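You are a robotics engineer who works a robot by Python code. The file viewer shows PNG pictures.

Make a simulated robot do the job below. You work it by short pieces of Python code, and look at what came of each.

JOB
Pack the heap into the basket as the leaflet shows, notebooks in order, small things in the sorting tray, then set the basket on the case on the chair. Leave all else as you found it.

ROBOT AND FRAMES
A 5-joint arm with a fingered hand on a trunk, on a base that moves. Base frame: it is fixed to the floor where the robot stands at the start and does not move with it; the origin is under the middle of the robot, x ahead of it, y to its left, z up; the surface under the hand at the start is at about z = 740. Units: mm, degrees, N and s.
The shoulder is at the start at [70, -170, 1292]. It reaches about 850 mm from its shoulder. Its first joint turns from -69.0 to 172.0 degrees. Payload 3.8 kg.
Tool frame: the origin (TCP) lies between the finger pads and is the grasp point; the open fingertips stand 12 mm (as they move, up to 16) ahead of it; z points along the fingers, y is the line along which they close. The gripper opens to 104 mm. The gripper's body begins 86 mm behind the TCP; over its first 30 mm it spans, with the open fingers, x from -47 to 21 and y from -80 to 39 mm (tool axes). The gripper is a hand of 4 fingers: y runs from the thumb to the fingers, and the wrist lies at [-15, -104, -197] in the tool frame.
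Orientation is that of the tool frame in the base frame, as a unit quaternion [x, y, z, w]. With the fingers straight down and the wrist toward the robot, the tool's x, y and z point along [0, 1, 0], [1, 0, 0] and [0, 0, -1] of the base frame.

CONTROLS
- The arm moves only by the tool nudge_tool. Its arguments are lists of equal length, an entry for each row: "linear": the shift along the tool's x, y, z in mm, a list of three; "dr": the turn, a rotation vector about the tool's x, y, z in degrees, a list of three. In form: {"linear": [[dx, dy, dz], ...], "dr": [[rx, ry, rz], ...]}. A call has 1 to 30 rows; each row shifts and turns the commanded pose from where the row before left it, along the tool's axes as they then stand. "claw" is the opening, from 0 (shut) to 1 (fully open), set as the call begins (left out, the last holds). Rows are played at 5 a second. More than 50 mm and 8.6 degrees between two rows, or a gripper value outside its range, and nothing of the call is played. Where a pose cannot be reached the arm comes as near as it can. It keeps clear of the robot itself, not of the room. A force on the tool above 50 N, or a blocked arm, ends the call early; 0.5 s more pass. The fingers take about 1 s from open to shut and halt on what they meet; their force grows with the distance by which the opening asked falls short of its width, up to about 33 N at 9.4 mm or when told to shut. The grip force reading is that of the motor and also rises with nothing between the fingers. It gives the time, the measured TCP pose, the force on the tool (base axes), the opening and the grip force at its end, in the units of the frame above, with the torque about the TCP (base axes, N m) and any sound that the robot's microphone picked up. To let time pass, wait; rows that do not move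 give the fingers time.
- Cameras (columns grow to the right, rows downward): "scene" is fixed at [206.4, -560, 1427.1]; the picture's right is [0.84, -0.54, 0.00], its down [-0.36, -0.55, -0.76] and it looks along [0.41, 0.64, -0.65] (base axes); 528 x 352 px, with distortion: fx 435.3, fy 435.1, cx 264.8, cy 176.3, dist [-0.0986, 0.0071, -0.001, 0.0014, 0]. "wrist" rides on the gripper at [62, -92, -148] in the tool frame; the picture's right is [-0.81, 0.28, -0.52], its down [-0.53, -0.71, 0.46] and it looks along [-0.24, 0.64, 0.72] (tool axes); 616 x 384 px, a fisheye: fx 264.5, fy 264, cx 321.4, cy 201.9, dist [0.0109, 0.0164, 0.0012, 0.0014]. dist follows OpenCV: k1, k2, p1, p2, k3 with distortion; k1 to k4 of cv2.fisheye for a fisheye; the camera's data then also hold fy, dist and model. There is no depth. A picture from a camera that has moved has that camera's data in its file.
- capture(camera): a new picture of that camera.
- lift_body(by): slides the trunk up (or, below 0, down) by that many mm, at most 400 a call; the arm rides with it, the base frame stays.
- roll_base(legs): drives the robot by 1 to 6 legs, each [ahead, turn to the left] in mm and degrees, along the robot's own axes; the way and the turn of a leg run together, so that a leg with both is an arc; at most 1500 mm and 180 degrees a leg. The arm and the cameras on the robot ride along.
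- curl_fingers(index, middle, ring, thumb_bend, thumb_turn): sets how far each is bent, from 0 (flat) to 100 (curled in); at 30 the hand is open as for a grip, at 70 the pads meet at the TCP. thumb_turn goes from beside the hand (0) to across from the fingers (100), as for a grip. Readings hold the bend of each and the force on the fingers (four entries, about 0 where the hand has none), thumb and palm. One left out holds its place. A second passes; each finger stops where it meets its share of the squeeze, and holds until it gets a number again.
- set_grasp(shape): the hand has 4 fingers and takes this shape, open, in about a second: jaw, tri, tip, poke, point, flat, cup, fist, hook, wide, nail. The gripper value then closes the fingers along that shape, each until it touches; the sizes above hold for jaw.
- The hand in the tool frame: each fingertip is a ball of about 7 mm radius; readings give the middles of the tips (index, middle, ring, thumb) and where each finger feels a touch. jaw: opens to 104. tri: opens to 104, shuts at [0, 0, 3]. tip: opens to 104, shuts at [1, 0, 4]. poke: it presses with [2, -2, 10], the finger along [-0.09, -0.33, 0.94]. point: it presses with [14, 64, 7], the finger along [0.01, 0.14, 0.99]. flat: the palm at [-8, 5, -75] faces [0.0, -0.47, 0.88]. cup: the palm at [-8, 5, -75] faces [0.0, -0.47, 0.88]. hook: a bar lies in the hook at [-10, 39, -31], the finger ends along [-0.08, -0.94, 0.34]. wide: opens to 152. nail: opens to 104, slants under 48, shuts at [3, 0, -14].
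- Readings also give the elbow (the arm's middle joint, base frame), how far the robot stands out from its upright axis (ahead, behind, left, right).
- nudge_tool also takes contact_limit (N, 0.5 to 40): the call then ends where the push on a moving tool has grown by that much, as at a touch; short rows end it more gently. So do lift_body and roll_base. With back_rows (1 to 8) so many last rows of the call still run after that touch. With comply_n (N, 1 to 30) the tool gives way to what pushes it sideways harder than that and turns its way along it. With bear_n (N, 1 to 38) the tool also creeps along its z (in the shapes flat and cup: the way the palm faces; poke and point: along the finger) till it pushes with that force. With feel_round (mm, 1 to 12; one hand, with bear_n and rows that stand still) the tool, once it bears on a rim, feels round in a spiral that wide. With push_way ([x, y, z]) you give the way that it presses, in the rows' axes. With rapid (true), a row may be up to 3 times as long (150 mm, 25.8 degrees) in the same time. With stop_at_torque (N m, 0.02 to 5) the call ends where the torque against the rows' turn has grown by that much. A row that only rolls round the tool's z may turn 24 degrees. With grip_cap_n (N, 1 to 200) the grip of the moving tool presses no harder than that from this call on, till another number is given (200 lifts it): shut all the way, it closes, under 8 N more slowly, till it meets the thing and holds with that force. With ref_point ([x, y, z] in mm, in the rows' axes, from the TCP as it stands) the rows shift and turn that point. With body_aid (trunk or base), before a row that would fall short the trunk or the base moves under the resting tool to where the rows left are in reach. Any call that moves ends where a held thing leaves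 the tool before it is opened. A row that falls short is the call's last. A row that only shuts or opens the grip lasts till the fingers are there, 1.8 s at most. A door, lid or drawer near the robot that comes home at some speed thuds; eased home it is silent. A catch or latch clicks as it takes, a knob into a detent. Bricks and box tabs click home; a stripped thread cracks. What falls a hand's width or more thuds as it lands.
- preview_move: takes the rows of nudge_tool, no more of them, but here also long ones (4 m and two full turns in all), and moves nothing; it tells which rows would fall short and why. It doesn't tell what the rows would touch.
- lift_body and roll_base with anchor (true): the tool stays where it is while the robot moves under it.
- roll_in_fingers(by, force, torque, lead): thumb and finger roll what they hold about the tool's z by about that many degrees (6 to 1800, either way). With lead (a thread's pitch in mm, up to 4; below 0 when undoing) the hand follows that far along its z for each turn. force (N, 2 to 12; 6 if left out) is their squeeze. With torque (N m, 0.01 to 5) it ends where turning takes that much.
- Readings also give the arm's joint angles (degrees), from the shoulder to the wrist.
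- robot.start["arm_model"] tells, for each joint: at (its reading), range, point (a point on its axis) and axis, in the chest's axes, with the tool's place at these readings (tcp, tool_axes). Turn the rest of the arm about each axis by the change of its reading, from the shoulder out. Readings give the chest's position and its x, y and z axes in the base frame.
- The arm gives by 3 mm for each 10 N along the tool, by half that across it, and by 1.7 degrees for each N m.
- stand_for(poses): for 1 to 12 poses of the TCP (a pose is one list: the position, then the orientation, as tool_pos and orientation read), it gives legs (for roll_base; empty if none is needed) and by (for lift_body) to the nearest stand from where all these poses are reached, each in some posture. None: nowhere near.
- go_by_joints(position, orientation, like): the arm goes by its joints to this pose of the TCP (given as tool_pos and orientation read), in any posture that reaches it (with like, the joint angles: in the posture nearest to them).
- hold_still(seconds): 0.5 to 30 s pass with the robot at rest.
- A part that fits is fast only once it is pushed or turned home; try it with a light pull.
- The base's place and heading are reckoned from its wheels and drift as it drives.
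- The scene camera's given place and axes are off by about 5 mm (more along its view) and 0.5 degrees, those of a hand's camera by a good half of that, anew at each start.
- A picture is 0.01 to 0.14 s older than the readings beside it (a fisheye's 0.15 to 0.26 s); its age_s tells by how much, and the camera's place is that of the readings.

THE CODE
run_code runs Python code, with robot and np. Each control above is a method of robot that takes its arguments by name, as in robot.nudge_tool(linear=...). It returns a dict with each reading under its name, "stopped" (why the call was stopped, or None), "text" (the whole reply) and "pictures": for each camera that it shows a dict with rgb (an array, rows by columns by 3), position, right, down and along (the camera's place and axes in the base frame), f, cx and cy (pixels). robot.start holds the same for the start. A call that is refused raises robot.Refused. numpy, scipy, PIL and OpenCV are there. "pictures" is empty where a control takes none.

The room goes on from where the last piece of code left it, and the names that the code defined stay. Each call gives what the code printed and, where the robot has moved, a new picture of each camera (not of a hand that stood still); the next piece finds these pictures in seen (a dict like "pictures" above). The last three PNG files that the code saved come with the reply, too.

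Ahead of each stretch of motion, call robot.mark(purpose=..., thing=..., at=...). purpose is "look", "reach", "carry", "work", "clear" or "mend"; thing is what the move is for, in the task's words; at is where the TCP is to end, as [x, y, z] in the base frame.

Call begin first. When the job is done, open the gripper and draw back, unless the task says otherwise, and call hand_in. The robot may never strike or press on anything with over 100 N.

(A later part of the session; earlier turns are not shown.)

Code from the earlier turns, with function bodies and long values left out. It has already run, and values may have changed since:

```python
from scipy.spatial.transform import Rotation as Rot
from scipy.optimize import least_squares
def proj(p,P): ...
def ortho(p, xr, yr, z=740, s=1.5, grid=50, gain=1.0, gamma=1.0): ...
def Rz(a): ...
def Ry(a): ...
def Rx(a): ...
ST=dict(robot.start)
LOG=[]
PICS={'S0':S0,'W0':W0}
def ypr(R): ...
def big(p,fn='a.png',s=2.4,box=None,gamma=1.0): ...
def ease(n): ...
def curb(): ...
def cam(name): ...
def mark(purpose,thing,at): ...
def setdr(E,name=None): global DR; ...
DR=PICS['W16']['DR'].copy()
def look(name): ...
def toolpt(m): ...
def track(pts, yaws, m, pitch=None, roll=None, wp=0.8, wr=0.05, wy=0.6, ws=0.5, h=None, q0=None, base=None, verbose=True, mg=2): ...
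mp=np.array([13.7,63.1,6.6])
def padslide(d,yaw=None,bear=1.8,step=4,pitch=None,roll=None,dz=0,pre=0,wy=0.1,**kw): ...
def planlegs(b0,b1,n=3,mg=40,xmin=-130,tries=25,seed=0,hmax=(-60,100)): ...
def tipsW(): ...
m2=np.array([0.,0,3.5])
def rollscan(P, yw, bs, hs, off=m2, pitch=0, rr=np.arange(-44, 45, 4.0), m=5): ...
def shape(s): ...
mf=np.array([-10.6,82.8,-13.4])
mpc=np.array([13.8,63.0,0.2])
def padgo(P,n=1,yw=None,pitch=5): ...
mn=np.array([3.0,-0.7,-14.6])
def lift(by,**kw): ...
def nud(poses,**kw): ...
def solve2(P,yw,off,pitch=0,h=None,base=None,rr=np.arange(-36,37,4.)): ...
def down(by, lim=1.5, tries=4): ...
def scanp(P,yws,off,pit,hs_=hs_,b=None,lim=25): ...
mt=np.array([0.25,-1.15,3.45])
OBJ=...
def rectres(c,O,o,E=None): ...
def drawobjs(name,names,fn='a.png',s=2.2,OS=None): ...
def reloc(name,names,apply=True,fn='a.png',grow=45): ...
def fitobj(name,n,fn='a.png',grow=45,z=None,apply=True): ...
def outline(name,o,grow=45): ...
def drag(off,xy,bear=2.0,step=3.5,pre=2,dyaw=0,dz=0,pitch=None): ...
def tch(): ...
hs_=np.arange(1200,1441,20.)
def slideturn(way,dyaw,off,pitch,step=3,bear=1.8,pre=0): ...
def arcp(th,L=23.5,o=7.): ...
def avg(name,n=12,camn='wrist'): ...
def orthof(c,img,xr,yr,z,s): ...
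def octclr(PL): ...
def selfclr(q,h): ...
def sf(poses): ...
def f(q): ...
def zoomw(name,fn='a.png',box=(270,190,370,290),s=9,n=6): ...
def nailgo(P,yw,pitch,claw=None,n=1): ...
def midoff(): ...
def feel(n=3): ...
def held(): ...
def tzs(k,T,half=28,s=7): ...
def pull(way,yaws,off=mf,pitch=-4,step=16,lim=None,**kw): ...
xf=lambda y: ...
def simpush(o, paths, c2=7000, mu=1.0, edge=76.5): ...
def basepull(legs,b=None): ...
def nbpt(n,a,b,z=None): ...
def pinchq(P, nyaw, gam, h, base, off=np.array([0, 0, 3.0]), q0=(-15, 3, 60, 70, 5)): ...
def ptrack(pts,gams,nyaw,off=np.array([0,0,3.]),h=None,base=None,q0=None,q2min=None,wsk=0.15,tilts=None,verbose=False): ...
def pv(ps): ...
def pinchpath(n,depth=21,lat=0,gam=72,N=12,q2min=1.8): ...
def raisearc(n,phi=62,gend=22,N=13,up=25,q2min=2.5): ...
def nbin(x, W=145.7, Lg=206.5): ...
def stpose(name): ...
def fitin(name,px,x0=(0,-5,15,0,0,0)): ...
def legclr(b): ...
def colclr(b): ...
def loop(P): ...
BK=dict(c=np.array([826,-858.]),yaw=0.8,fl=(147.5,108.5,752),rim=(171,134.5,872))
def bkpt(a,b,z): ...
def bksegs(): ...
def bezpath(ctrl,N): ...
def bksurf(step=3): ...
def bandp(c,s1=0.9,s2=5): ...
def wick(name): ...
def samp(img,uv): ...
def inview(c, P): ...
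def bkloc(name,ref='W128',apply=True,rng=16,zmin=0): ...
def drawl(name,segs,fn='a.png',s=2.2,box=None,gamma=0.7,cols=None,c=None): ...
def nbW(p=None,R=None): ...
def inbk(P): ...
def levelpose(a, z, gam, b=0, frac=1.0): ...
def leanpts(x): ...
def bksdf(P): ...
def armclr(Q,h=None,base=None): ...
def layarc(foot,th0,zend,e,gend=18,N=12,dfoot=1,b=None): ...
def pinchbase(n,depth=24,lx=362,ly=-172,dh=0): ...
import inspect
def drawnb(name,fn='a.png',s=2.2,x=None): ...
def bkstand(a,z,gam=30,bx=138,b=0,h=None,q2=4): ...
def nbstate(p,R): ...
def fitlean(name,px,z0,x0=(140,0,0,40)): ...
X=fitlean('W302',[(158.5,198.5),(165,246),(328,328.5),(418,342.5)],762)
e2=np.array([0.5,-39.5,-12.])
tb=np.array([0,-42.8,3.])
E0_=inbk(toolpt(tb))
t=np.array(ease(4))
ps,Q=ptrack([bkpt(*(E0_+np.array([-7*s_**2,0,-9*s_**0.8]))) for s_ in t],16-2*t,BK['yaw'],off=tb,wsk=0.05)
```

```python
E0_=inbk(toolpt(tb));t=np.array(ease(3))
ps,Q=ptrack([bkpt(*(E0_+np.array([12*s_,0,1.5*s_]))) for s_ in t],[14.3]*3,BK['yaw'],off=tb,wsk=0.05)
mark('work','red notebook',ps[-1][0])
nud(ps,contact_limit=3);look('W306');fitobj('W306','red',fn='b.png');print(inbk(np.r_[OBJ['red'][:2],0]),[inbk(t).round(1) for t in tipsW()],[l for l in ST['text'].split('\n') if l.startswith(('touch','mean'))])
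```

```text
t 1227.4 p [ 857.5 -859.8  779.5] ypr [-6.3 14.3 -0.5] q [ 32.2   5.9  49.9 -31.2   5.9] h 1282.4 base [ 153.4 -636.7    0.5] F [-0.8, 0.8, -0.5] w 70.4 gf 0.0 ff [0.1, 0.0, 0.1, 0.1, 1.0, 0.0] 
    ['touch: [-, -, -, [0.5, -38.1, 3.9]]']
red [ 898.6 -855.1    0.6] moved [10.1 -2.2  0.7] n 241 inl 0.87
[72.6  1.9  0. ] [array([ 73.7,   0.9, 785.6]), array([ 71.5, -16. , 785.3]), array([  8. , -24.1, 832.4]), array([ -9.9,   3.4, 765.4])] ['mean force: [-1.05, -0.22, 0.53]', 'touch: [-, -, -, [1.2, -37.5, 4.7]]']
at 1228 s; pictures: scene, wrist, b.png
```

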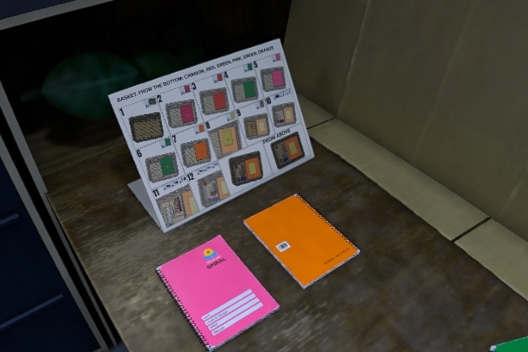

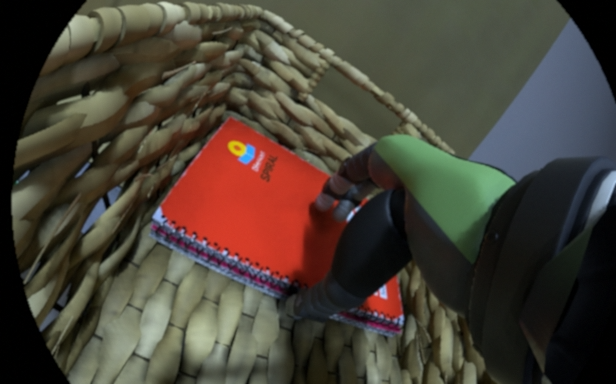

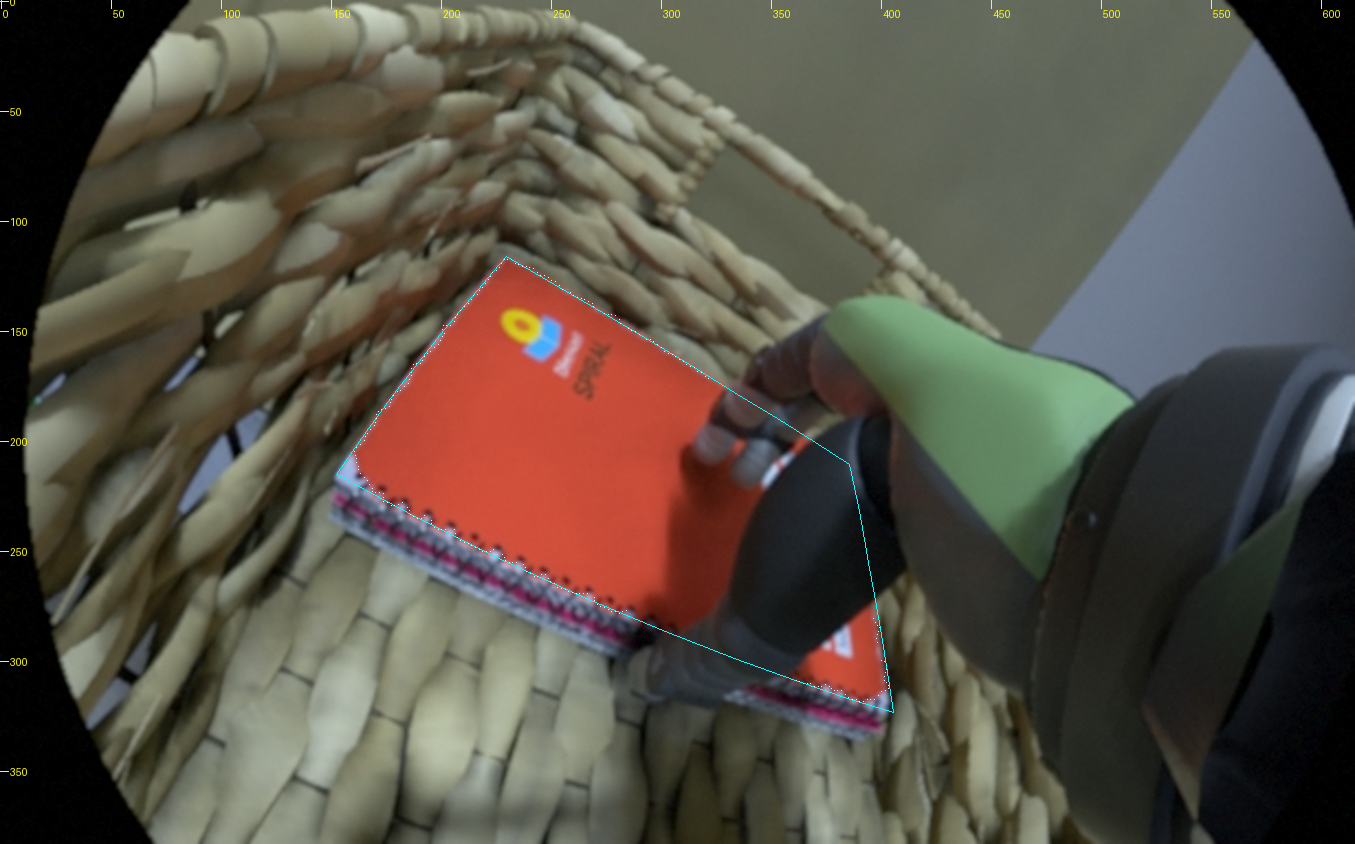

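```python
print(curb(),mn,mf,mt,m2,hs_)
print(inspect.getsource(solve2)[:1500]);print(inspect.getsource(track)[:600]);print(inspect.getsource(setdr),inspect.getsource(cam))
print('card');scanp([423.5,-610,741],[55,65,73,80],[0,0,12.5],0,lim=30)
print('park');scanp([570,-860,741],[-10,0,10,20],[0,0,12.5],0,lim=30)
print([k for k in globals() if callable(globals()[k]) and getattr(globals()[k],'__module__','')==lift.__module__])
```

```text
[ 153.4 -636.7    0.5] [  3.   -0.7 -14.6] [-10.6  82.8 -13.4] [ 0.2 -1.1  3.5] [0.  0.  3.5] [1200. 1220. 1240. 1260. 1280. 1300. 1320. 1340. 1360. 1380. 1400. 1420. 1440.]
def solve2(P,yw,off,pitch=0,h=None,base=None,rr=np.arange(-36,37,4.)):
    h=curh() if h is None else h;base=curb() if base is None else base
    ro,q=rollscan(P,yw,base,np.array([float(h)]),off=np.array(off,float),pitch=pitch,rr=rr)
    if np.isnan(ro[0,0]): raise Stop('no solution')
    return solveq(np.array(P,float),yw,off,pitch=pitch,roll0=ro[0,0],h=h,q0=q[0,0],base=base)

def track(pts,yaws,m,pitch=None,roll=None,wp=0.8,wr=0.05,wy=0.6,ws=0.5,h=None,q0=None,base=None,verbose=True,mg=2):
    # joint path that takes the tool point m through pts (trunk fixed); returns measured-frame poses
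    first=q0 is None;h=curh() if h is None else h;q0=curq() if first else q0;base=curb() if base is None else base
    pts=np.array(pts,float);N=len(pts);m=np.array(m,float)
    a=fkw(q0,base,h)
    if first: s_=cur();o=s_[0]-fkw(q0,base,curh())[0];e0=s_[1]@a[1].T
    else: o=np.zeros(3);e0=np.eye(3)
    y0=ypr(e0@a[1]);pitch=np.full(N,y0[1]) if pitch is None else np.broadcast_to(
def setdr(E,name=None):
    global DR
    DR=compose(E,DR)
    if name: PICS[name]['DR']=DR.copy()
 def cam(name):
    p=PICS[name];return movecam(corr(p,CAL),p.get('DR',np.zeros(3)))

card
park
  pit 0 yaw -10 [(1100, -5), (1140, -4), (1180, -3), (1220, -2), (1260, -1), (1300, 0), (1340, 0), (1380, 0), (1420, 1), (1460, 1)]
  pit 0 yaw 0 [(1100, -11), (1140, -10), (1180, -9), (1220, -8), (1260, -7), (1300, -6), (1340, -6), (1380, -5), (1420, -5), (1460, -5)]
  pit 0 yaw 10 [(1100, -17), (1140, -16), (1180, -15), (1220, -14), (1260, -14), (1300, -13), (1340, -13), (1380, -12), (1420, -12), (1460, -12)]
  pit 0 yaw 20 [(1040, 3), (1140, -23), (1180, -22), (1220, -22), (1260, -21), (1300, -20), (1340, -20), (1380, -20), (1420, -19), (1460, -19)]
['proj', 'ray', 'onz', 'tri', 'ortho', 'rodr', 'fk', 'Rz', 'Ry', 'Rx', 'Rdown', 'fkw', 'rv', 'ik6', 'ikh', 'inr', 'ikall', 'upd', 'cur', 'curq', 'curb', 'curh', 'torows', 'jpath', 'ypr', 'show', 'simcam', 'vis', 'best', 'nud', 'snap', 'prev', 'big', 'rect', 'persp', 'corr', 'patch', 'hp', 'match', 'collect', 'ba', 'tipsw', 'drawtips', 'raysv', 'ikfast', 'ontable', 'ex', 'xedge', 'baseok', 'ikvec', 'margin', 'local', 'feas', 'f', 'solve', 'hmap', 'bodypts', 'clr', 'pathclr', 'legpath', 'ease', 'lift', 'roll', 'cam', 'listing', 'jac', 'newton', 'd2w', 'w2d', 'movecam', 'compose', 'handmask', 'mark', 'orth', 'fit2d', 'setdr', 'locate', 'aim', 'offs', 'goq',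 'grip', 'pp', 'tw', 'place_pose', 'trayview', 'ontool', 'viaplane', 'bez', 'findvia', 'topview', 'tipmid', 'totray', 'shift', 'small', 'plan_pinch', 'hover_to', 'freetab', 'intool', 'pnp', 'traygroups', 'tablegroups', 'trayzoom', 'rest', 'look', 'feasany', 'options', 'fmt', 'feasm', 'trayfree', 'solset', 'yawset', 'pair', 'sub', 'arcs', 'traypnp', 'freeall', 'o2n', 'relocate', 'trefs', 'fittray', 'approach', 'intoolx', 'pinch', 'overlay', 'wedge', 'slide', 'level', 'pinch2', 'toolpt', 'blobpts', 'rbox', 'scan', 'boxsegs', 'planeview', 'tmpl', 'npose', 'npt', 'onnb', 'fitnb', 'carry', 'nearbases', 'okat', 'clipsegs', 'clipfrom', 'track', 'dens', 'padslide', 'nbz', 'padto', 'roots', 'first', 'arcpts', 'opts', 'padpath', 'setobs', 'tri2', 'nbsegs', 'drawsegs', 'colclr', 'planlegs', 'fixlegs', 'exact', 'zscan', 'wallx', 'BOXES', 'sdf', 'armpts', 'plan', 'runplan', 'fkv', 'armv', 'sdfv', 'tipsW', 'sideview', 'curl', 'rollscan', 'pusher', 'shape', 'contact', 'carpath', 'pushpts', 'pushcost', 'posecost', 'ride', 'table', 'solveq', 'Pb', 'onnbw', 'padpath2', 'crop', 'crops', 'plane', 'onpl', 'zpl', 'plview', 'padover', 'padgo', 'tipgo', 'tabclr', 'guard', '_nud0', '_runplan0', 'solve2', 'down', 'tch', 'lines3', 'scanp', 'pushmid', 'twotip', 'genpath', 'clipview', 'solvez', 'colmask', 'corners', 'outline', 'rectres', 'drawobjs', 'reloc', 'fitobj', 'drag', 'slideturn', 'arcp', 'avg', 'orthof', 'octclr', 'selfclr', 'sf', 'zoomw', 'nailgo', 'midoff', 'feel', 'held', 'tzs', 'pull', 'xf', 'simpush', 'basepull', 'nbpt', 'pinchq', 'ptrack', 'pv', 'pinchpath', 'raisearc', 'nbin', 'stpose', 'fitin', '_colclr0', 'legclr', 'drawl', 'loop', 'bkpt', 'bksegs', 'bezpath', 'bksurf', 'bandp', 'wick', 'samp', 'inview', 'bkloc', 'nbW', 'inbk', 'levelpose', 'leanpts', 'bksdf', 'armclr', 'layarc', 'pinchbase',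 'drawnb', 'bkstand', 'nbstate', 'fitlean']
at 1228 s; pictures: none, as the robot has not moved
```

```python
PICS['W298']['DR']=DR.copy()
drawobjs('W298',['card','g1','g2'],'a.png')
bs=np.array([(x,y,a) for x in (-150,-75,0,75,140) for y in (-800,-720,-640,-560,-480) for a in (0,15,30,45,60) if colclr(np.array([x,y,a],float))>35],float)
hh=np.arange(1060,1461,40.)
ro,q=rollscan(np.array([423.5,-610,741]),73,bs,hh,off=np.array([0,0,12.5]),pitch=0)
for b,r in zip(bs,ro):
    ok=~np.isnan(r)&(np.abs(np.nan_to_num(r,nan=99))<14)
    if ok.any(): print(b,[(int(h),int(x)) for h,x in zip(hh[ok],r[ok])])
```

```text
[-150. -800.   60.] [(1100, 13)]
[-150. -720.   60.] [(1180, 3)]
[-150. -640.   60.] [(1220, 8)]
[-150. -560.   30.] [(1060, -6)]
[-150. -560.   60.] [(1260, 4), (1300, -12)]
[-150. -480.   30.] [(1100, 5)]
[-150. -480.   60.] [(1260, 8), (1300, -4)]
[ -75. -720.   45.] [(1060, -10)]
[ -75. -640.   45.] [(1140, -10)]
[ -75. -640.   60.] [(1260, -7)]
[ -75. -560.   30.] [(1100, 1)]
[ -75. -560.   60.] [(1300, 0), (1340, -13)]
[ -75. -480.   45.] [(1260, -3)]
[ -75. -480.   60.] [(1340, -5), (1380, -13)]
[   0. -800.   60.] [(1100, 0)]
[   0. -640.   60.] [(1260, 0), (1300, -13)]
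[   0. -560.   60.] [(1340, -7), (1380, -12)]
[   0. -480.   15.] [(1060, 10)]
[   0. -480.   45.] [(1300, -12)]
[   0. -480.   60.] [(1380, -7), (1420, -13)]
[  75. -640.   60.] [(1260, -3), (1300, -9), (1340, -11), (1380, -13)]
[  75. -560.   60.] [(1340, -4), (1380, -9), (1420, -12)]
[  75. -480.   60.] [(1380, -4), (1420, -9), (1460, -13)]
at 1228 s; pictures: a.png
```

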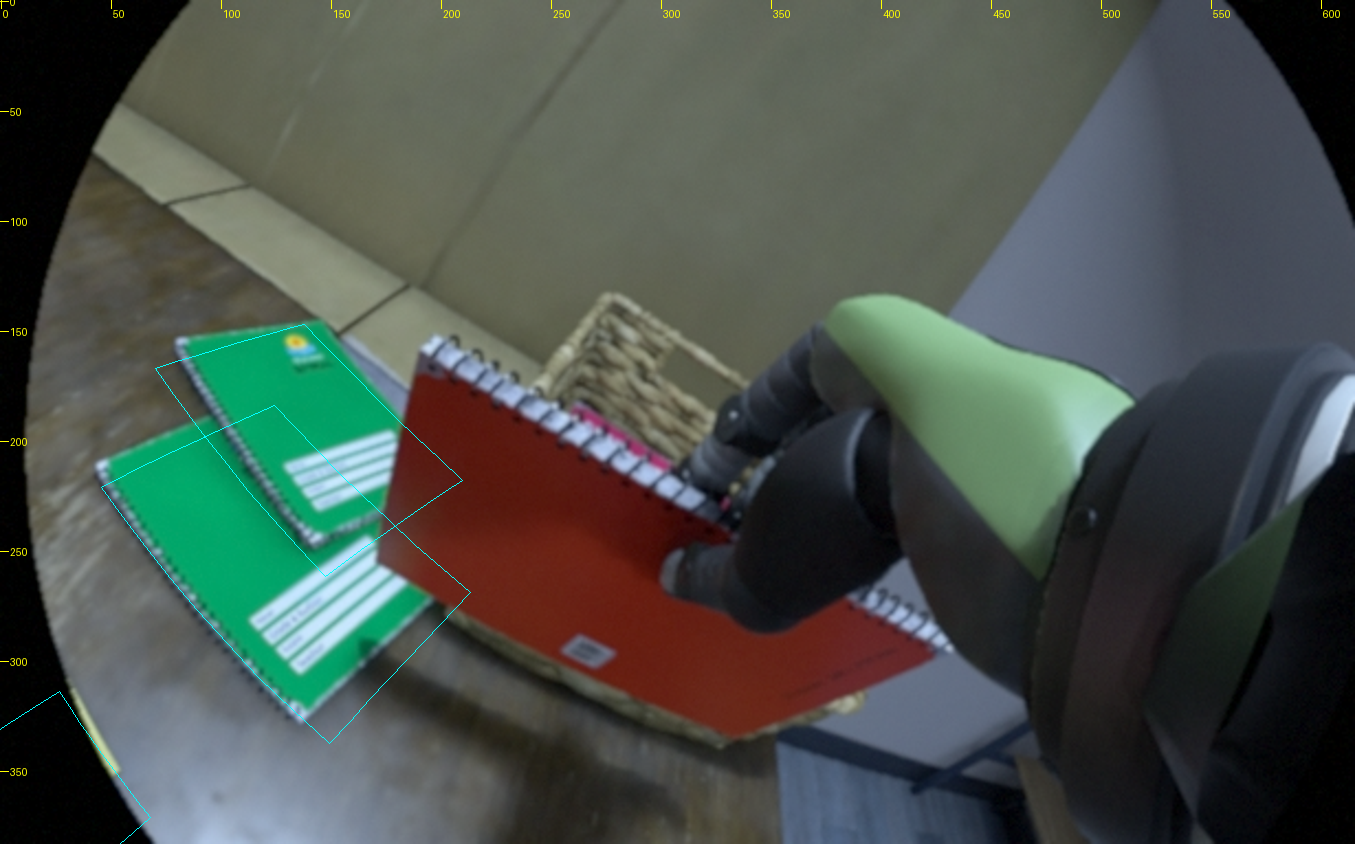

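```python
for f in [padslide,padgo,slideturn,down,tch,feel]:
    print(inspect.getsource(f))
print(type(LOG),len(LOG));print(str(LOG[-1])[:300] if len(LOG) else '')
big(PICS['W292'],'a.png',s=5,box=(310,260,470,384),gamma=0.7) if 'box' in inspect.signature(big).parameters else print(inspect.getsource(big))
print(list(PICS)[-60:])
```

```text
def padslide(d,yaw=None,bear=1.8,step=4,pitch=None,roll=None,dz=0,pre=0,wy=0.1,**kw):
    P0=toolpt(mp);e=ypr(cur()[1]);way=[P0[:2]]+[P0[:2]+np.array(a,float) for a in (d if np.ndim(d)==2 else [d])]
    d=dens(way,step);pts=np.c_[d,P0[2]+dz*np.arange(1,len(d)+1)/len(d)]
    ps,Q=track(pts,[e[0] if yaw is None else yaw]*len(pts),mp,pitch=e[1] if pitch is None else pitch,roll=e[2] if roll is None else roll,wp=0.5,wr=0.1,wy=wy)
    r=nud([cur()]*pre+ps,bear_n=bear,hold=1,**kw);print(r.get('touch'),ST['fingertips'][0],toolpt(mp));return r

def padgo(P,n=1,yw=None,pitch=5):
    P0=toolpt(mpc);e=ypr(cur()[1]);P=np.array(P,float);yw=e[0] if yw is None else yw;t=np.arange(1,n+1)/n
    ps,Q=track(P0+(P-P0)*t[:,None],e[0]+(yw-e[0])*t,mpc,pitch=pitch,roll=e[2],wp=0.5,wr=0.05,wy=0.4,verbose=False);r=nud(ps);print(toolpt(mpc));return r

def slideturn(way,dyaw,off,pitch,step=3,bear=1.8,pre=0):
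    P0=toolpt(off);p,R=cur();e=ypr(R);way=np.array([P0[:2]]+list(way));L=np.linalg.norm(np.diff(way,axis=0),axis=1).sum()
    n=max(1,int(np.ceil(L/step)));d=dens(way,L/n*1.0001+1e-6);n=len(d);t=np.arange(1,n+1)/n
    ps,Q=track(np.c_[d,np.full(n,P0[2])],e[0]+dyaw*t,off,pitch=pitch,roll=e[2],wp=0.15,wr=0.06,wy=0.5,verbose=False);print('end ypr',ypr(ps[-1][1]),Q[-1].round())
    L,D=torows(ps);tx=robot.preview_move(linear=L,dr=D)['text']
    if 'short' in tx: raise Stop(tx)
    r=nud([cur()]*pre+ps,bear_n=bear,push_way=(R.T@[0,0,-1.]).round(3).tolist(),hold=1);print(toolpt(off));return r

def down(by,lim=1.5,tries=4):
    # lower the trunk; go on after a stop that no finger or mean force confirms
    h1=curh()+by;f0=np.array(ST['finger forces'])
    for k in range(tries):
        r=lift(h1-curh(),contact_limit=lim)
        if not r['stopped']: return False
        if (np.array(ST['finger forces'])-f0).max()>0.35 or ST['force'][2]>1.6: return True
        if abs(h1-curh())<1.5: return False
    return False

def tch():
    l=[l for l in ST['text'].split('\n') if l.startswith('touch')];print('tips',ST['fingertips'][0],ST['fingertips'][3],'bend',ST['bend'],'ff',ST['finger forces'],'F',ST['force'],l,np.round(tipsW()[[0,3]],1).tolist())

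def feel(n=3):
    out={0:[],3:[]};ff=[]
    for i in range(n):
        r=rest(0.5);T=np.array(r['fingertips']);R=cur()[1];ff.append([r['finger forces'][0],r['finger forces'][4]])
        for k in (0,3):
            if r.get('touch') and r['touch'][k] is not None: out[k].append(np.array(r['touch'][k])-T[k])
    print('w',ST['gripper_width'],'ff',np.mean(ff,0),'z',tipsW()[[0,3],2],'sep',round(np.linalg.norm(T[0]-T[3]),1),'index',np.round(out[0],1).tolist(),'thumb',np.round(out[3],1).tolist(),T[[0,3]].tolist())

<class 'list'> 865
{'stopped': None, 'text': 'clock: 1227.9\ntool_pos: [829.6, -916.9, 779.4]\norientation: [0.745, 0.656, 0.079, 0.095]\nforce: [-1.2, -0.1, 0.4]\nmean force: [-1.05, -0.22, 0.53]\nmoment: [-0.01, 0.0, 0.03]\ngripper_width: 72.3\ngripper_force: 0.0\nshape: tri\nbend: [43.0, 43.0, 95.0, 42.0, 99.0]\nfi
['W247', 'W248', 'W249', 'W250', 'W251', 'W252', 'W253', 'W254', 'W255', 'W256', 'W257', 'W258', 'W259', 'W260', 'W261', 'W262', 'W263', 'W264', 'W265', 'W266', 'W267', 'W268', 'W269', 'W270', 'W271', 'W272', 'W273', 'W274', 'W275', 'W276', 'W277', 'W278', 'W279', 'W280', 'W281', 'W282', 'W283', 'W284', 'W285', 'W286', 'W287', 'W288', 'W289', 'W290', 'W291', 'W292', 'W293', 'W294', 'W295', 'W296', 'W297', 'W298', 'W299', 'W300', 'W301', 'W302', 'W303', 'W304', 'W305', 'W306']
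at 1228 s; pictures: a.png
```

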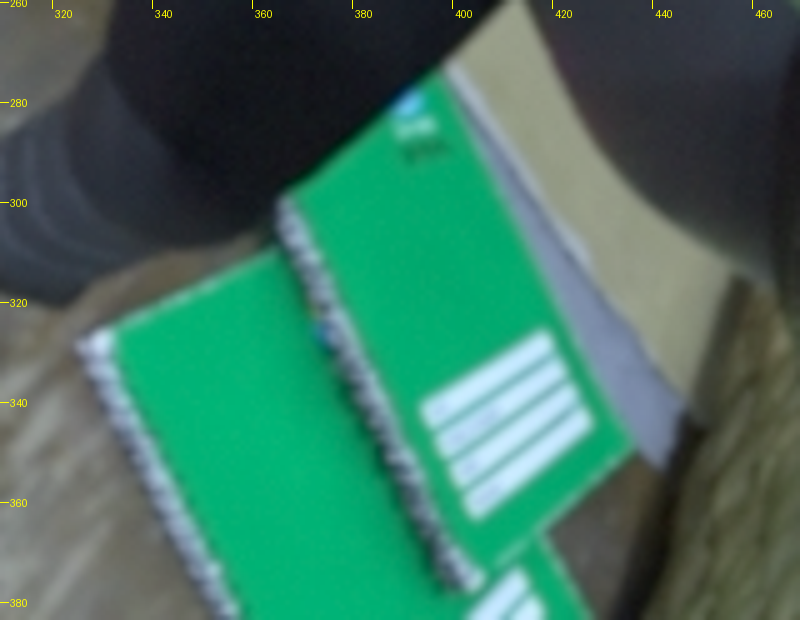

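```python
DRk=DR.copy()
E=reloc('W298',['g2'],apply=True,fn='b.png');DR2=DR.copy();print('base in g2 frame',curb());DR=DRk.copy();print(curb())
def g1pts(x):
    R=Rz(x[3])@Ry(x[4])@Rx(x[5]) ;return np.array([x[:3]+R@[a*x[6]/2,b*x[7]/2,0] for a,b in ((-1,1),(1,1),(1,-1),(-1,-1))])
obs={'W298':[(80.5,154),(148,145),(np.nan,np.nan),(142.5,245)],'W292':[(np.nan,np.nan),(np.nan,np.nan),(436.5,349),(404,375.5)]}
def f(x,free):
    r=[]
    for n,px in obs.items():
        px=np.array(px);ok=np.isfinite(px[:,0]);r.append((proj(cam(n),g1pts(x))-px)[ok].ravel())
    return np.concatenate(r+[[(x[2]-756)*0.5,(x[4]-3)*0.3,x[5]*0.5,(x[6]-145.7)*free,(x[7]-206.5)*free]])
for free in (1,0.02):
    r=least_squares(f,[737,-588,756,-14,0,0,146,206],args=(free,));print(r.x.round(1),r.fun.round(1))
ortho(cam('W298'),(520,900),(-800,-440),z=755,s=2.5,grid=20,gamma=0.7).save('a.png')
ortho(cam('W292'),(520,900),(-800,-440),z=755,s=2.5,grid=20,gamma=0.7).save('b.png')
```

```text
reloc shift [ -6.1 -17.5   1.9] at [ 608.  -638.7] inliers {'g2': 139} 0.85
base [ 147.5 -669.7    2.5]
base in g2 frame [ 147.5 -669.7    2.5]
[ 153.4 -636.7    0.5]
[ 749.6 -594.2  756.   -18.8    3.9   -0.7  145.6  206.6] [ 0.8 -0.6 -0.3  0.6 -0.6  0.8  0.2 -1.4  0.3  0.4  0.   0.3 -0.3 -0.1  0.1]
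[ 749.6 -593.9  755.9  -19.     3.7   -0.8  144.6  207.2] [ 0.9 -0.6 -0.6  0.5 -0.6  0.8  0.3 -1.2  0.2  0.3 -0.   0.2 -0.4 -0.   0. ]
at 1228 s; pictures: a.png, b.png
```

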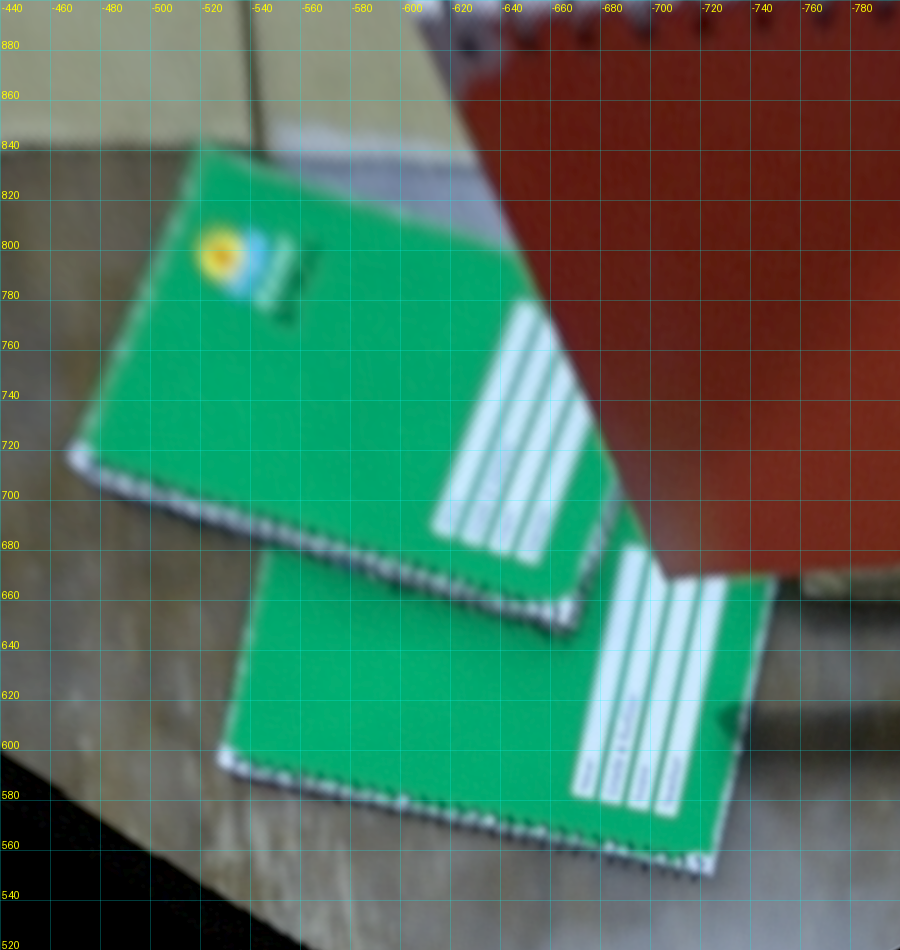

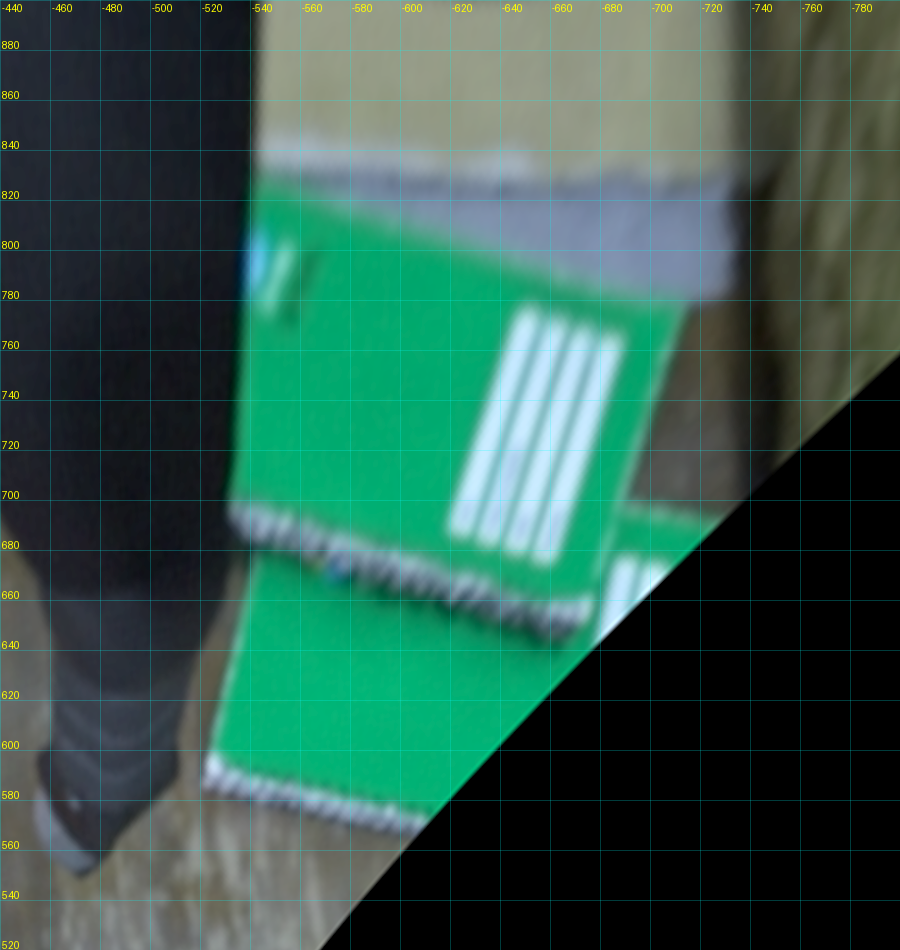

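```python
OBJ['g1']=[749.6,-594.2,-18.8,145.7,206.5,756,'green']
print(mp,mpc)
bG=np.array([70,-365,4.])
for nm,P,ys in (('card',[423,-610,743],[-30,-20,-10]),('card end',[410,-320,743],[0,15,30]),('g1',[750,-594,757],[-19,-8,0]),('g1 mid',[500,-510,749],[0,8,16])):
    print(nm);scanp(P,ys,[0,0,11],0,b=bG,lim=20)
DR=DR2.copy();print(curb())
L=planlegs(curb(),bG,n=3,mg=45,hmax=(-80,80),xmin=-150)
```

```text
[13.7 63.1  6.6] [13.8 63.   0.2]
card
  pit 0 yaw -30 [(1180, 7), (1220, 11), (1260, 15), (1300, 17), (1340, 18), (1380, 18), (1420, 18), (1460, 18)]
  pit 0 yaw -20 [(1180, 0), (1220, 2), (1260, 4), (1300, 6), (1340, 7), (1380, 8), (1420, 8), (1460, 8)]
  pit 0 yaw -10 [(1180, -6), (1220, -4), (1260, -2), (1300, -1), (1340, 0), (1380, 0), (1420, 1), (1460, 1)]
card end
  pit 0 yaw 0 [(1440, 15), (1480, 15)]
  pit 0 yaw 15 [(1460, 5)]
  pit 0 yaw 30 [(1480, -4)]
g1
  pit 0 yaw -19 [(960, 1), (1000, 1), (1040, 1), (1080, 1), (1120, 2), (1160, 2), (1200, 3), (1240, 3), (1280, 4), (1320, 5)]
  pit 0 yaw -8 [(960, -5), (1000, -5), (1040, -5), (1080, -5), (1120, -4), (1160, -4), (1200, -4), (1240, -3), (1280, -2), (1320, -2)]
  pit 0 yaw 0 [(960, -10), (1000, -10), (1040, -10), (1080, -10), (1120, -10), (1160, -9), (1200, -9), (1240, -8), (1280, -8), (1320, -7)]
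g1 mid
  pit 0 yaw 0 [(1100, 0), (1140, 0), (1180, 0), (1220, 0), (1260, 0), (1300, 0), (1340, 0), (1380, 0), (1420, 1), (1460, 1)]
  pit 0 yaw 8 [(1100, -5), (1140, -5), (1180, -5), (1220, -5), (1260, -4), (1300, -4), (1340, -4), (1380, -4), (1420, -4), (1460, -4)]
  pit 0 yaw 16 [(1100, -10), (1140, -10), (1180, -10), (1220, -10), (1260, -10), (1300, -10), (1340, -10), (1380, -10), (1420, -9), (1460, -9)]
[ 147.5 -669.7    2.5]
legs [[-98.3, -74.3], [-379.1, 21.5], [203.7, 54.3]] cost 4.14 via [[72.0, -618.0, -72.0], [-110.0, -288.0, -50.0], [70.0, -365.0, 4.0]] col 45
at 1228 s; pictures: none, as the robot has not moved
```

```python
seen_={}
for i,r in enumerate(LOG):
    s=r.get('shape');seen_.setdefault(s,[]).append(i)
for s,v in seen_.items():
    r=LOG[v[len(v)//2]];print(s,len(v),v[0],v[-1],r['fingertips'],r['bend'])
for s in ('wide','point','flat','cup'):
    for i in seen_.get(s,[]):
        r=LOG[i]
        if r.get('touch') and any(t is not None for t in r['touch']):
            R=Rot.from_quat(r['orientation']).as_matrix()
            print(s,i,r['clock'],np.round(ypr(R)),'F',r['force'],'ff',r['finger forces'][:5],[None if t is None else np.round(np.array(t)-f).tolist() for t,f in zip(r['touch'],r['fingertips'])])
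```

```text
0, 0.0, 0.0, 0.0] [[3.0, 4.0, 5.0], None, None, None]
point 243 324.7 [-22.   3.  -2.] F [0.2, 0.9, 1.6] ff [1.2, 0.1, 0.1, 0.1, 0.0] [[2.0, 3.0, 6.0], None, None, None]
point 245 327.4 [-23.   4.  -3.] F [-0.2, 0.5, 0.0] ff [0.8, 0.0, 0.0, 0.0, 0.1] [[1.0, 0.0, 5.0], None, None, None]
point 246 327.9 [-23.   4.  -3.] F [-0.3, 0.4, 2.0] ff [1.2, 0.1, 0.0, 0.0, 0.0] [[0.0, -0.0, 6.0], None, None, None]
point 247 329.3 [-23.   4.  -2.] F [0.1, -0.8, 3.4] ff [2.8, 0.0, 0.0, 0.1, 0.1] [[2.0, -1.0, 6.0], None, None, None]
point 248 329.8 [-23.   4.  -2.] F [-0.1, -0.3, 2.3] ff [2.1, 0.0, 0.0, 0.0, 0.0] [[-1.0, 0.0, 5.0], None, None, None]
point 249 331.7 [-22.   4.  -1.] F [0.1, -0.7, 2.2] ff [2.1, 0.1, 0.0, 0.0, 0.0] [[-0.0, -0.0, 5.0], None, None, None]
point 250 332.3 [-22.   4.  -1.] F [0.9, 0.2, 3.3] ff [2.4, 0.1, 0.1, 0.1, 0.0] [[-0.0, -1.0, 5.0], None, None, None]
point 276 362.8 [-62.   6.   0.] F [-1.0, -0.5, 0.4] ff [0.8, 0.1, 0.0, 0.0, 0.0] [[0.0, -1.0, 5.0], None, None, None]
point 277 363.3 [-62.   6.   0.] F [-0.8, -0.6, 1.2] ff [0.8, 0.1, 0.0, 0.0, 0.0] [[0.0, -0.0, 6.0], None, None, None]
point 278 368.5 [-28.   6.  -5.] F [0.1, -1.1, 0.9] ff [1.3, 0.0, 0.1, 0.0, 0.1] [[-0.0, -2.0, 6.0], None, None, None]
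point 279 369.0 [-28.   6.  -5.] F [0.1, 0.0, 2.0] ff [1.2, 0.1, 0.0, 0.0, 0.1] [[-0.0, -2.0, 6.0], None, None, None]
point 281 372.5 [-16.   6.  -1.] F [-0.8, -0.3, 0.9] ff [1.1, 0.0, 0.1, 0.0, 0.0] [[0.0, -3.0, 6.0], None, None, None]
point 282 375.7 [-15.   8.   2.] F [2.9, -2.2, 9.6] ff [8.7, 0.1, 0.1, 0.0, 0.1] [[0.0, -2.0, 4.0], None, None, None]
point 283 376.2 [-15.   8.   2.] F [3.5, -2.8, 9.5] ff [8.6, 0.1, 0.1, 0.0, 0.0] [[-1.0, 1.0, 4.0], None, None, None]
point 284 377.3 [-15.   8.   2.] F [2.0, -1.3, 9.6] ff [10.2, 0.0, 0.2, 0.0, 0.0] [[2.0, 4.0, 5.0], None, None, None]
point 285 377.8 [-15.   8.   2.] F [1.4, -1.6, 10.6] ff [10.3, 0.1, 0.1, 0.0, 0.0] [[1.0, 4.0, 6.0], None, None, None]
point 288 383.5 [-26.   4.  -5.] F [-0.5, 0.8, 2.1] ff [1.7, 0.0, 0.0, 0.0, 0.1] [[1.0, -0.0, 5.0], None, None, None]
point 289 386.8 [-22.   6.  -3.] F [1.1, -0.4, 7.7] ff [7.5, 0.0, 0.1, 0.1, 0.0] [[2.0, 1.0, 5.0], None, None, None]
point 290 387.3 [-22.   6.  -3.] F [1.9, 0.6, 8.3] ff [8.0, 0.0, 0.1, 0.0, 0.0] [[2.0, 2.0, 6.0], None, None, None]
point 294 392.4 [-21.   5.  -3.] F [-0.1, -0.5, 1.0] ff [1.0, 0.0, 0.1, 0.0, 0.1] [[-3.0, -5.0, 0.0], None, None, None]
point 295 394.2 [-21.   5.  -3.] F [1.3, 0.2, -0.1] ff [1.1, 0.0, 0.0, 0.1, 0.1] [[-1.0, -4.0, 2.0], None, None, None]
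point 296 394.7 [-21.   5.  -3.] F [1.1, -0.3, 1.1] ff [1.2, 0.0, 0.0, 0.0, 0.0] [[-1.0, -4.0, 3.0], None, None, None]
point 300 400.0 [-29.   6.  -4.] F [0.1, -0.2, 0.7] ff [1.0, 0.1, 0.0, 0.0, 0.0] [[5.0, -4.0, -4.0], None, None, None]
point 301 401.4 [-30.   6.  -6.] F [0.2, 1.4, -0.1] ff [0.4, 0.1, 0.0, 0.0, 0.0] [[-8.0, 1.0, -0.0], None, None, None]
point 302 401.9 [-31.   6.  -6.] F [0.6, 0.1, 0.7] ff [0.4, 0.0, 0.1, 0.0, 0.0] [[-7.0, 1.0, -1.0], None, None, None]
point 305 405.9 [-38.   6.  -5.] F [0.5, 0.3, -0.1] ff [0.8, 0.1, 0.1, 0.0, 0.0] [[-1.0, -1.0, 6.0], None, None, None]
point 306 408.4 [-27.   7. -11.] F [0.6, 0.0, 0.7] ff [0.6, 0.1, 0.0, 0.1, 0.1] [[2.0, -2.0, 7.0], None, None, None]
point 307 409.1 [-27.   7. -11.] F [-0.4, -0.8, 0.0] ff [0.6, 0.0, 0.0, 0.0, 0.0] [[2.0, -1.0, 5.0], None, None, None]
point 308 410.1 [-26.   7. -11.] F [0.1, -0.2, 1.2] ff [1.4, 0.0, 0.0, 0.1, 0.0] [[1.0, -0.0, 6.0], None, None, None]
point 414 548.5 [15.  4.  8.] F [-1.3, -0.6, 0.7] ff [1.9, 0.1, 0.0, 0.0, 0.0] [[-2.0, -1.0, 5.0], None, None, None]
point 415 549.0 [15.  4.  9.] F [-0.2, 0.4, 1.4] ff [1.8, 0.0, 0.0, 0.1, 0.0] [[-2.0, -0.0, 5.0], None, None, None]
point 417 552.0 [27.  5. 12.] F [-0.1, -0.9, 3.9] ff [3.6, 0.1, 0.1, 0.0, 0.1] [[-0.0, -0.0, 4.0], None, None, None]
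point 418 552.5 [27.  5. 12.] F [-0.2, -0.6, 2.3] ff [3.3, 0.0, 0.1, 0.1, 0.0] [[-1.0, -0.0, 5.0], None, None, None]
point 421 560.2 [ 71.   5. -12.] F [-0.1, 0.2, 1.7] ff [1.7, 0.1, 0.1, 0.0, 0.1] [[1.0, -1.0, 7.0], None, None, None]
point 422 560.7 [ 71.   5. -12.] F [1.0, 0.1, 0.9] ff [1.0, 0.1, 0.0, 0.0, 0.0] [[1.0, -2.0, 5.0], None, None, None]
point 423 561.6 [ 71.   5. -12.] F [-0.4, -0.2, 1.2] ff [0.7, 0.0, 0.0, 0.0, 0.1] [[-0.0, 3.0, 6.0], None, None, None]
point 424 562.2 [ 71.   5. -12.] F [-0.7, 0.2, 0.6] ff [0.9, 0.1, 0.0, 0.0, 0.1] [[1.0, 2.0, 5.0], None, None, None]
point 435 574.1 [38.  5. -8.] F [-0.7, 0.4, 0.2] ff [0.5, 0.1, 0.1, 0.1, 0.0] [[-0.0, -1.0, 5.0], None, None, None]
point 436 577.6 [35.  6.  6.] F [1.4, 0.5, 4.9] ff [4.9, 0.0, 0.0, 0.1, 0.0] [[-1.0, -1.0, 5.0], None, None, None]
point 437 578.1 [35.  6.  6.] F [1.6, 1.9, 6.1] ff [5.5, 0.0, 0.1, 0.0, 0.1] [[-2.0, -0.0, 6.0], None, None, None]
point 438 579.1 [35.  5.  7.] F [1.1, 0.9, 3.6] ff [4.1, 0.0, 0.1, 0.0, 0.0] [[-2.0, -2.0, 4.0], None, None, None]
point 469 618.2 [35.  5. -1.] F [-0.5, 0.8, 0.7] ff [0.7, 0.0, 0.0, 0.0, 0.0] [[-0.0, 0.0, 5.0], None, None, None]
point 470 620.0 [35.  5. -1.] F [-1.4, 0.6, 2.9] ff [2.8, 0.0, 0.0, 0.1, 0.0] [[-2.0, 0.0, 4.0], None, None, None]
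point 492 648.3 [ 45.   5. -16.] F [-0.2, 0.2, 2.3] ff [1.0, 0.1, 0.0, 0.0, 0.1] [[1.0, -1.0, 6.0], None, None, None]
point 497 659.0 [45.  5.  3.] F [-1.2, -0.6, 3.1] ff [2.6, 0.1, 0.0, 0.0, 0.1] [[-0.0, -1.0, 5.0], None, None, None]
point 500 664.4 [35.  5. 17.] F [1.0, 0.4, 0.8] ff [0.6, 0.0, 0.1, 0.1, 0.1] [[-2.0, 0.0, 6.0], None, None, None]
point 501 664.9 [35.  5. 17.] F [-0.1, -1.3, 0.5] ff [0.5, 0.1, 0.0, 0.0, 0.0] [[-2.0, -1.0, 5.0], None, None, None]
point 529 704.2 [ 37.   5. -10.] F [-0.3, 0.3, 1.3] ff [1.3, 0.1, 0.1, 0.0, 0.1] [[0.0, -2.0, 6.0], None, None, None]
point 530 704.7 [ 37.   5. -10.] F [0.3, 0.0, 1.0] ff [1.3, 0.0, 0.0, 0.0, 0.0] [[0.0, -1.0, 5.0], None, None, None]
point 531 710.2 [7. 5. 8.] F [0.5, 0.9, 0.0] ff [0.7, 0.0, 0.0, 0.0, 0.0] [[-1.0, -1.0, 6.0], None, None, None]
point 532 710.7 [7. 5. 8.] F [0.2, 0.2, 0.4] ff [0.7, 0.0, 0.0, 0.0, 0.0] [[-1.0, -2.0, 6.0], None, None, None]
point 537 717.6 [ 28.   5. -10.] F [0.2, 0.5, 1.0] ff [0.9, 0.0, 0.0, 0.1, 0.0] [[1.0, -2.0, 6.0], None, None, None]
point 538 718.1 [ 28.   5. -10.] F [0.7, 0.3, 1.5] ff [1.0, 0.1, 0.0, 0.0, 0.0] [[1.0, -1.0, 5.0], None, None, None]
point 539 720.1 [9. 5. 4.] F [0.2, 1.1, 0.0] ff [0.9, 0.0, 0.1, 0.0, 0.0] [[-1.0, -1.0, 6.0], None, None, None]
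point 540 720.6 [9. 5. 4.] F [-0.1, -0.3, -0.2] ff [0.9, 0.1, 0.1, 0.1, 0.1] [[1.0, -1.0, 6.0], None, None, None]
point 554 739.0 [20.  6. -3.] F [0.6, 0.0, 1.9] ff [1.4, 0.0, 0.0, 0.0, 0.1] [[-0.0, -2.0, 7.0], None, None, None]
point 555 740.3 [20.  6. -4.] F [-1.0, 0.0, 1.6] ff [1.4, 0.0, 0.1, 0.0, 0.1] [[-1.0, -0.0, 6.0], None, None, None]
point 556 740.8 [20.  6. -4.] F [-0.7, 0.1, 1.0] ff [1.4, 0.0, 0.0, 0.0, 0.0] [[-1.0, -1.0, 7.0], None, None, None]
point 557 741.7 [20.  6. -5.] F [-1.2, -0.1, 0.6] ff [0.5, 0.0, 0.1, 0.0, 0.0] [[-0.0, -1.0, 5.0], None, None, None]
point 603 822.6 [39.  5.  3.] F [0.7, -0.8, 1.6] ff [0.9, 0.1, 0.1, 0.0, 0.1] [[-1.0, -1.0, 6.0], None, None, None]
point 604 827.8 [57.  5. -6.] F [1.0, -0.8, 2.8] ff [2.4, 0.1, 0.0, 0.0, 0.0] [[0.0, -1.0, 4.0], None, None, None]
point 605 828.3 [57.  5. -6.] F [0.6, -0.5, 1.1] ff [2.1, 0.1, 0.0, 0.0, 0.0] [[1.0, -1.0, 4.0], None, None, None]
point 609 833.2 [38.  4.  6.] F [-0.2, -0.7, 1.0] ff [1.2, 0.0, 0.1, 0.0, 0.1] [[-1.0, -1.0, 6.0], None, None, None]
point 610 836.3 [40.  5.  5.] F [0.3, 0.6, 1.8] ff [1.6, 0.1, 0.0, 0.1, 0.0] [[1.0, 0.0, 6.0], None, None, None]
point 611 836.9 [40.  5.  5.] F [-0.1, 0.2, 1.1] ff [1.3, 0.1, 0.1, 0.0, 0.1] [[-0.0, -0.0, 5.0], None, None, None]
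point 612 843.6 [54.  5. -4.] F [0.0, -1.2, 3.2] ff [2.7, 0.0, 0.1, 0.0, 0.1] [[2.0, -1.0, 6.0], None, None, None]
point 613 844.1 [54.  5. -4.] F [0.3, 0.4, 1.6] ff [1.9, 0.0, 0.1, 0.0, 0.0] [[1.0, -1.0, 5.0], None, None, None]
point 614 848.9 [ 65.   5. -12.] F [1.1, -0.3, 3.4] ff [3.8, 0.1, 0.0, 0.0, 0.0] [[2.0, 0.0, 5.0], None, None, None]
at 1228 s; pictures: none, as the robot has not moved
```

```python
DR=DRk.copy()
P0=toolpt([0,0,3]);pts,s=bezpath([P0,P0+[-22,0,25],P0+[-10,0,200],P0+[-60,10,170],(690,-820,930)],10)
ps,Q=ptrack(pts,14.3+(5-14.3)*s,0.8,wsk=0.05);print(np.round([p for p,R in ps]),armclr(Q))
mark('clear','red notebook',ps[-1][0])
if pv(ps) and armclr(Q)[0].min()>20: nud(ps);shape('flat');print(ST['fingertips'],ST['bend']);look('W307');big(PICS['W307'],'a.png',s=2.2,gamma=0.7)
```

```text
[[ 852. -860.  792.]
 [ 846. -859.  819.]
 [ 841. -859.  853.]
 [ 833. -857.  886.]
 [ 820. -854.  918.]
 [ 795. -848.  939.]
 [ 762. -839.  943.]
 [ 729. -831.  940.]
 [ 703. -824.  935.]
 [ 690. -820.  933.]] (array([ 41.,  64.,  91., 102., 109., 111., 104.,  99.,  99., 101.]), array([ 37.,  62.,  93., 121., 145., 164., 176., 186., 194., 199.]), array([ 49.,  62.,  87., 115., 141., 158., 161., 159., 158., 159.]))
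10 rows: every row is in reach
t 1230.3 p [ 687.7 -820.2  932.4] ypr [-6.   5.4 -0.1] q [ 12.7   5.  117.5 -88.1   7.3] h 1282.5 base [ 153.5 -636.6    0.5] F [-0.4, 0.3, 0.3] w 71.0 gf 0.0 ff [0.1, 0.0, 0.1, 0.0, 0.0, 0.1] 
t 1231.2 p [ 688.8 -821.3  931.3] ypr [-6.   5.3  0.2] q [ 12.8   4.9 117.4 -88.2   7.3] h 1282.4 base [ 153.6 -636.6    0.5] F [-0.3, 0.1, -0.3] w 95.9 gf 0.0 ff [0.1, 0.1, 0.1, 0.1, 0.0, 0.1] 
[[11.0, 92.0, -19.8], [-11.3, 103.4, -16.6], [-32.1, 89.0, -16.0], [46.8, 52.5, -45.3]] [5.0, 2.0, 8.0, 34.0, 18.0]
at 1232 s; pictures: scene, wrist, a.png
```

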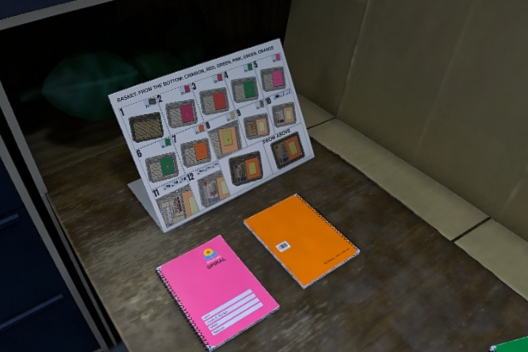

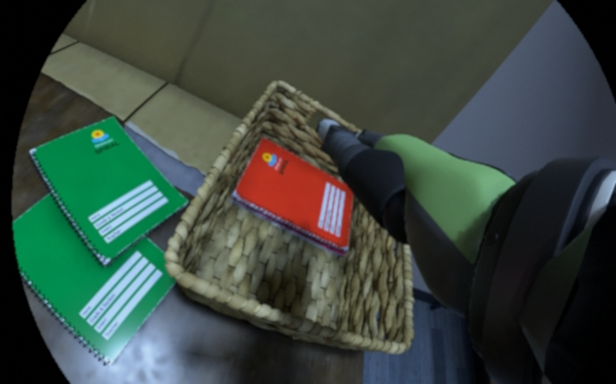

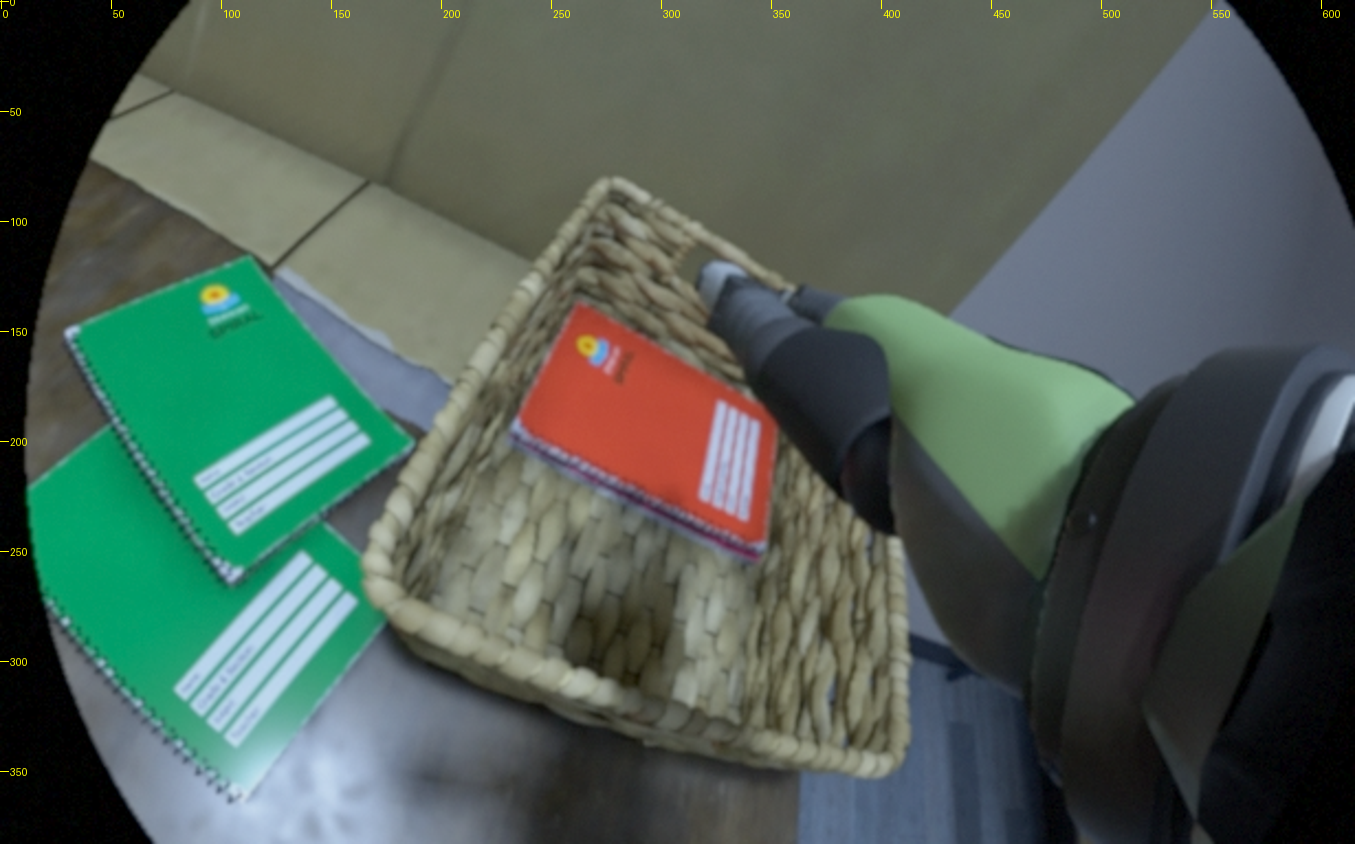

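```python
Eb=bkloc('W307',zmin=770,apply=True)
for n in ('g1','g2','red'):
    fitobj('W307',n,apply=False,fn=None)
c=cam('W307')
obs={'W307':[(29,149.5),(112.5,116),(187.5,199),(106,261)]}
r=least_squares(f,[749,-588,756,-17,3,0,146,206],args=(1,)) if False else None
def fitrect(obs,x0,z,tilt=0,wt=(0.5,0.3,0.5)):
    def f(x):
        r=[]
        for n,px in obs.items():
            px=np.array(px,float);ok=np.isfinite(px[:,0]);r.append((proj(cam(n),g1pts(np.r_[x,145.7,206.5]))-px)[ok].ravel())
        return np.concatenate(r+[[(x[2]-z)*wt[0],(x[4]-tilt)*wt[1],x[5]*wt[2]]])
    r=least_squares(f,[x0[0],x0[1],z,x0[2],tilt,0]);print(r.x.round(1),r.fun.round(1));return r.x
x1=fitrect(obs,[749,-588,-17],756,3.9)
drawobjs('W307',['g1','g2','red'],'a.png')
ortho(c,(520,1020),(-1020,-440),z=745,s=2,grid=20,gamma=0.7).save('b.png')
```

```text
basket seen shifted by [3.2 3.  0.3 2.3] ncc [   0.5 1970.7] next [np.float32(0.43), np.float32(0.41), np.float32(0.37), np.float32(0.36)]
base [ 151.4 -636.     0.3]
g1 [ 751.3 -582.   -20.7] moved [ 1.7 12.2 -1.9] n 139 inl 0.68
g2 [ 655.1 -622.7  -14.5] moved [ 7.3 15.3 -2. ] n 93 inl 0.75
red [ 898.  -856.9    0. ] moved [-0.6 -1.8 -0.6] n 107 inl 0.91
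[ 758.9 -579.5  754.3  -19.4    4.9   -0.9] [-0.3 -0.3 -0.4 -0.2  1.1  0.  -0.4  0.1 -0.8  0.3 -0.4]
at 1232 s; pictures: a.png, b.png
```

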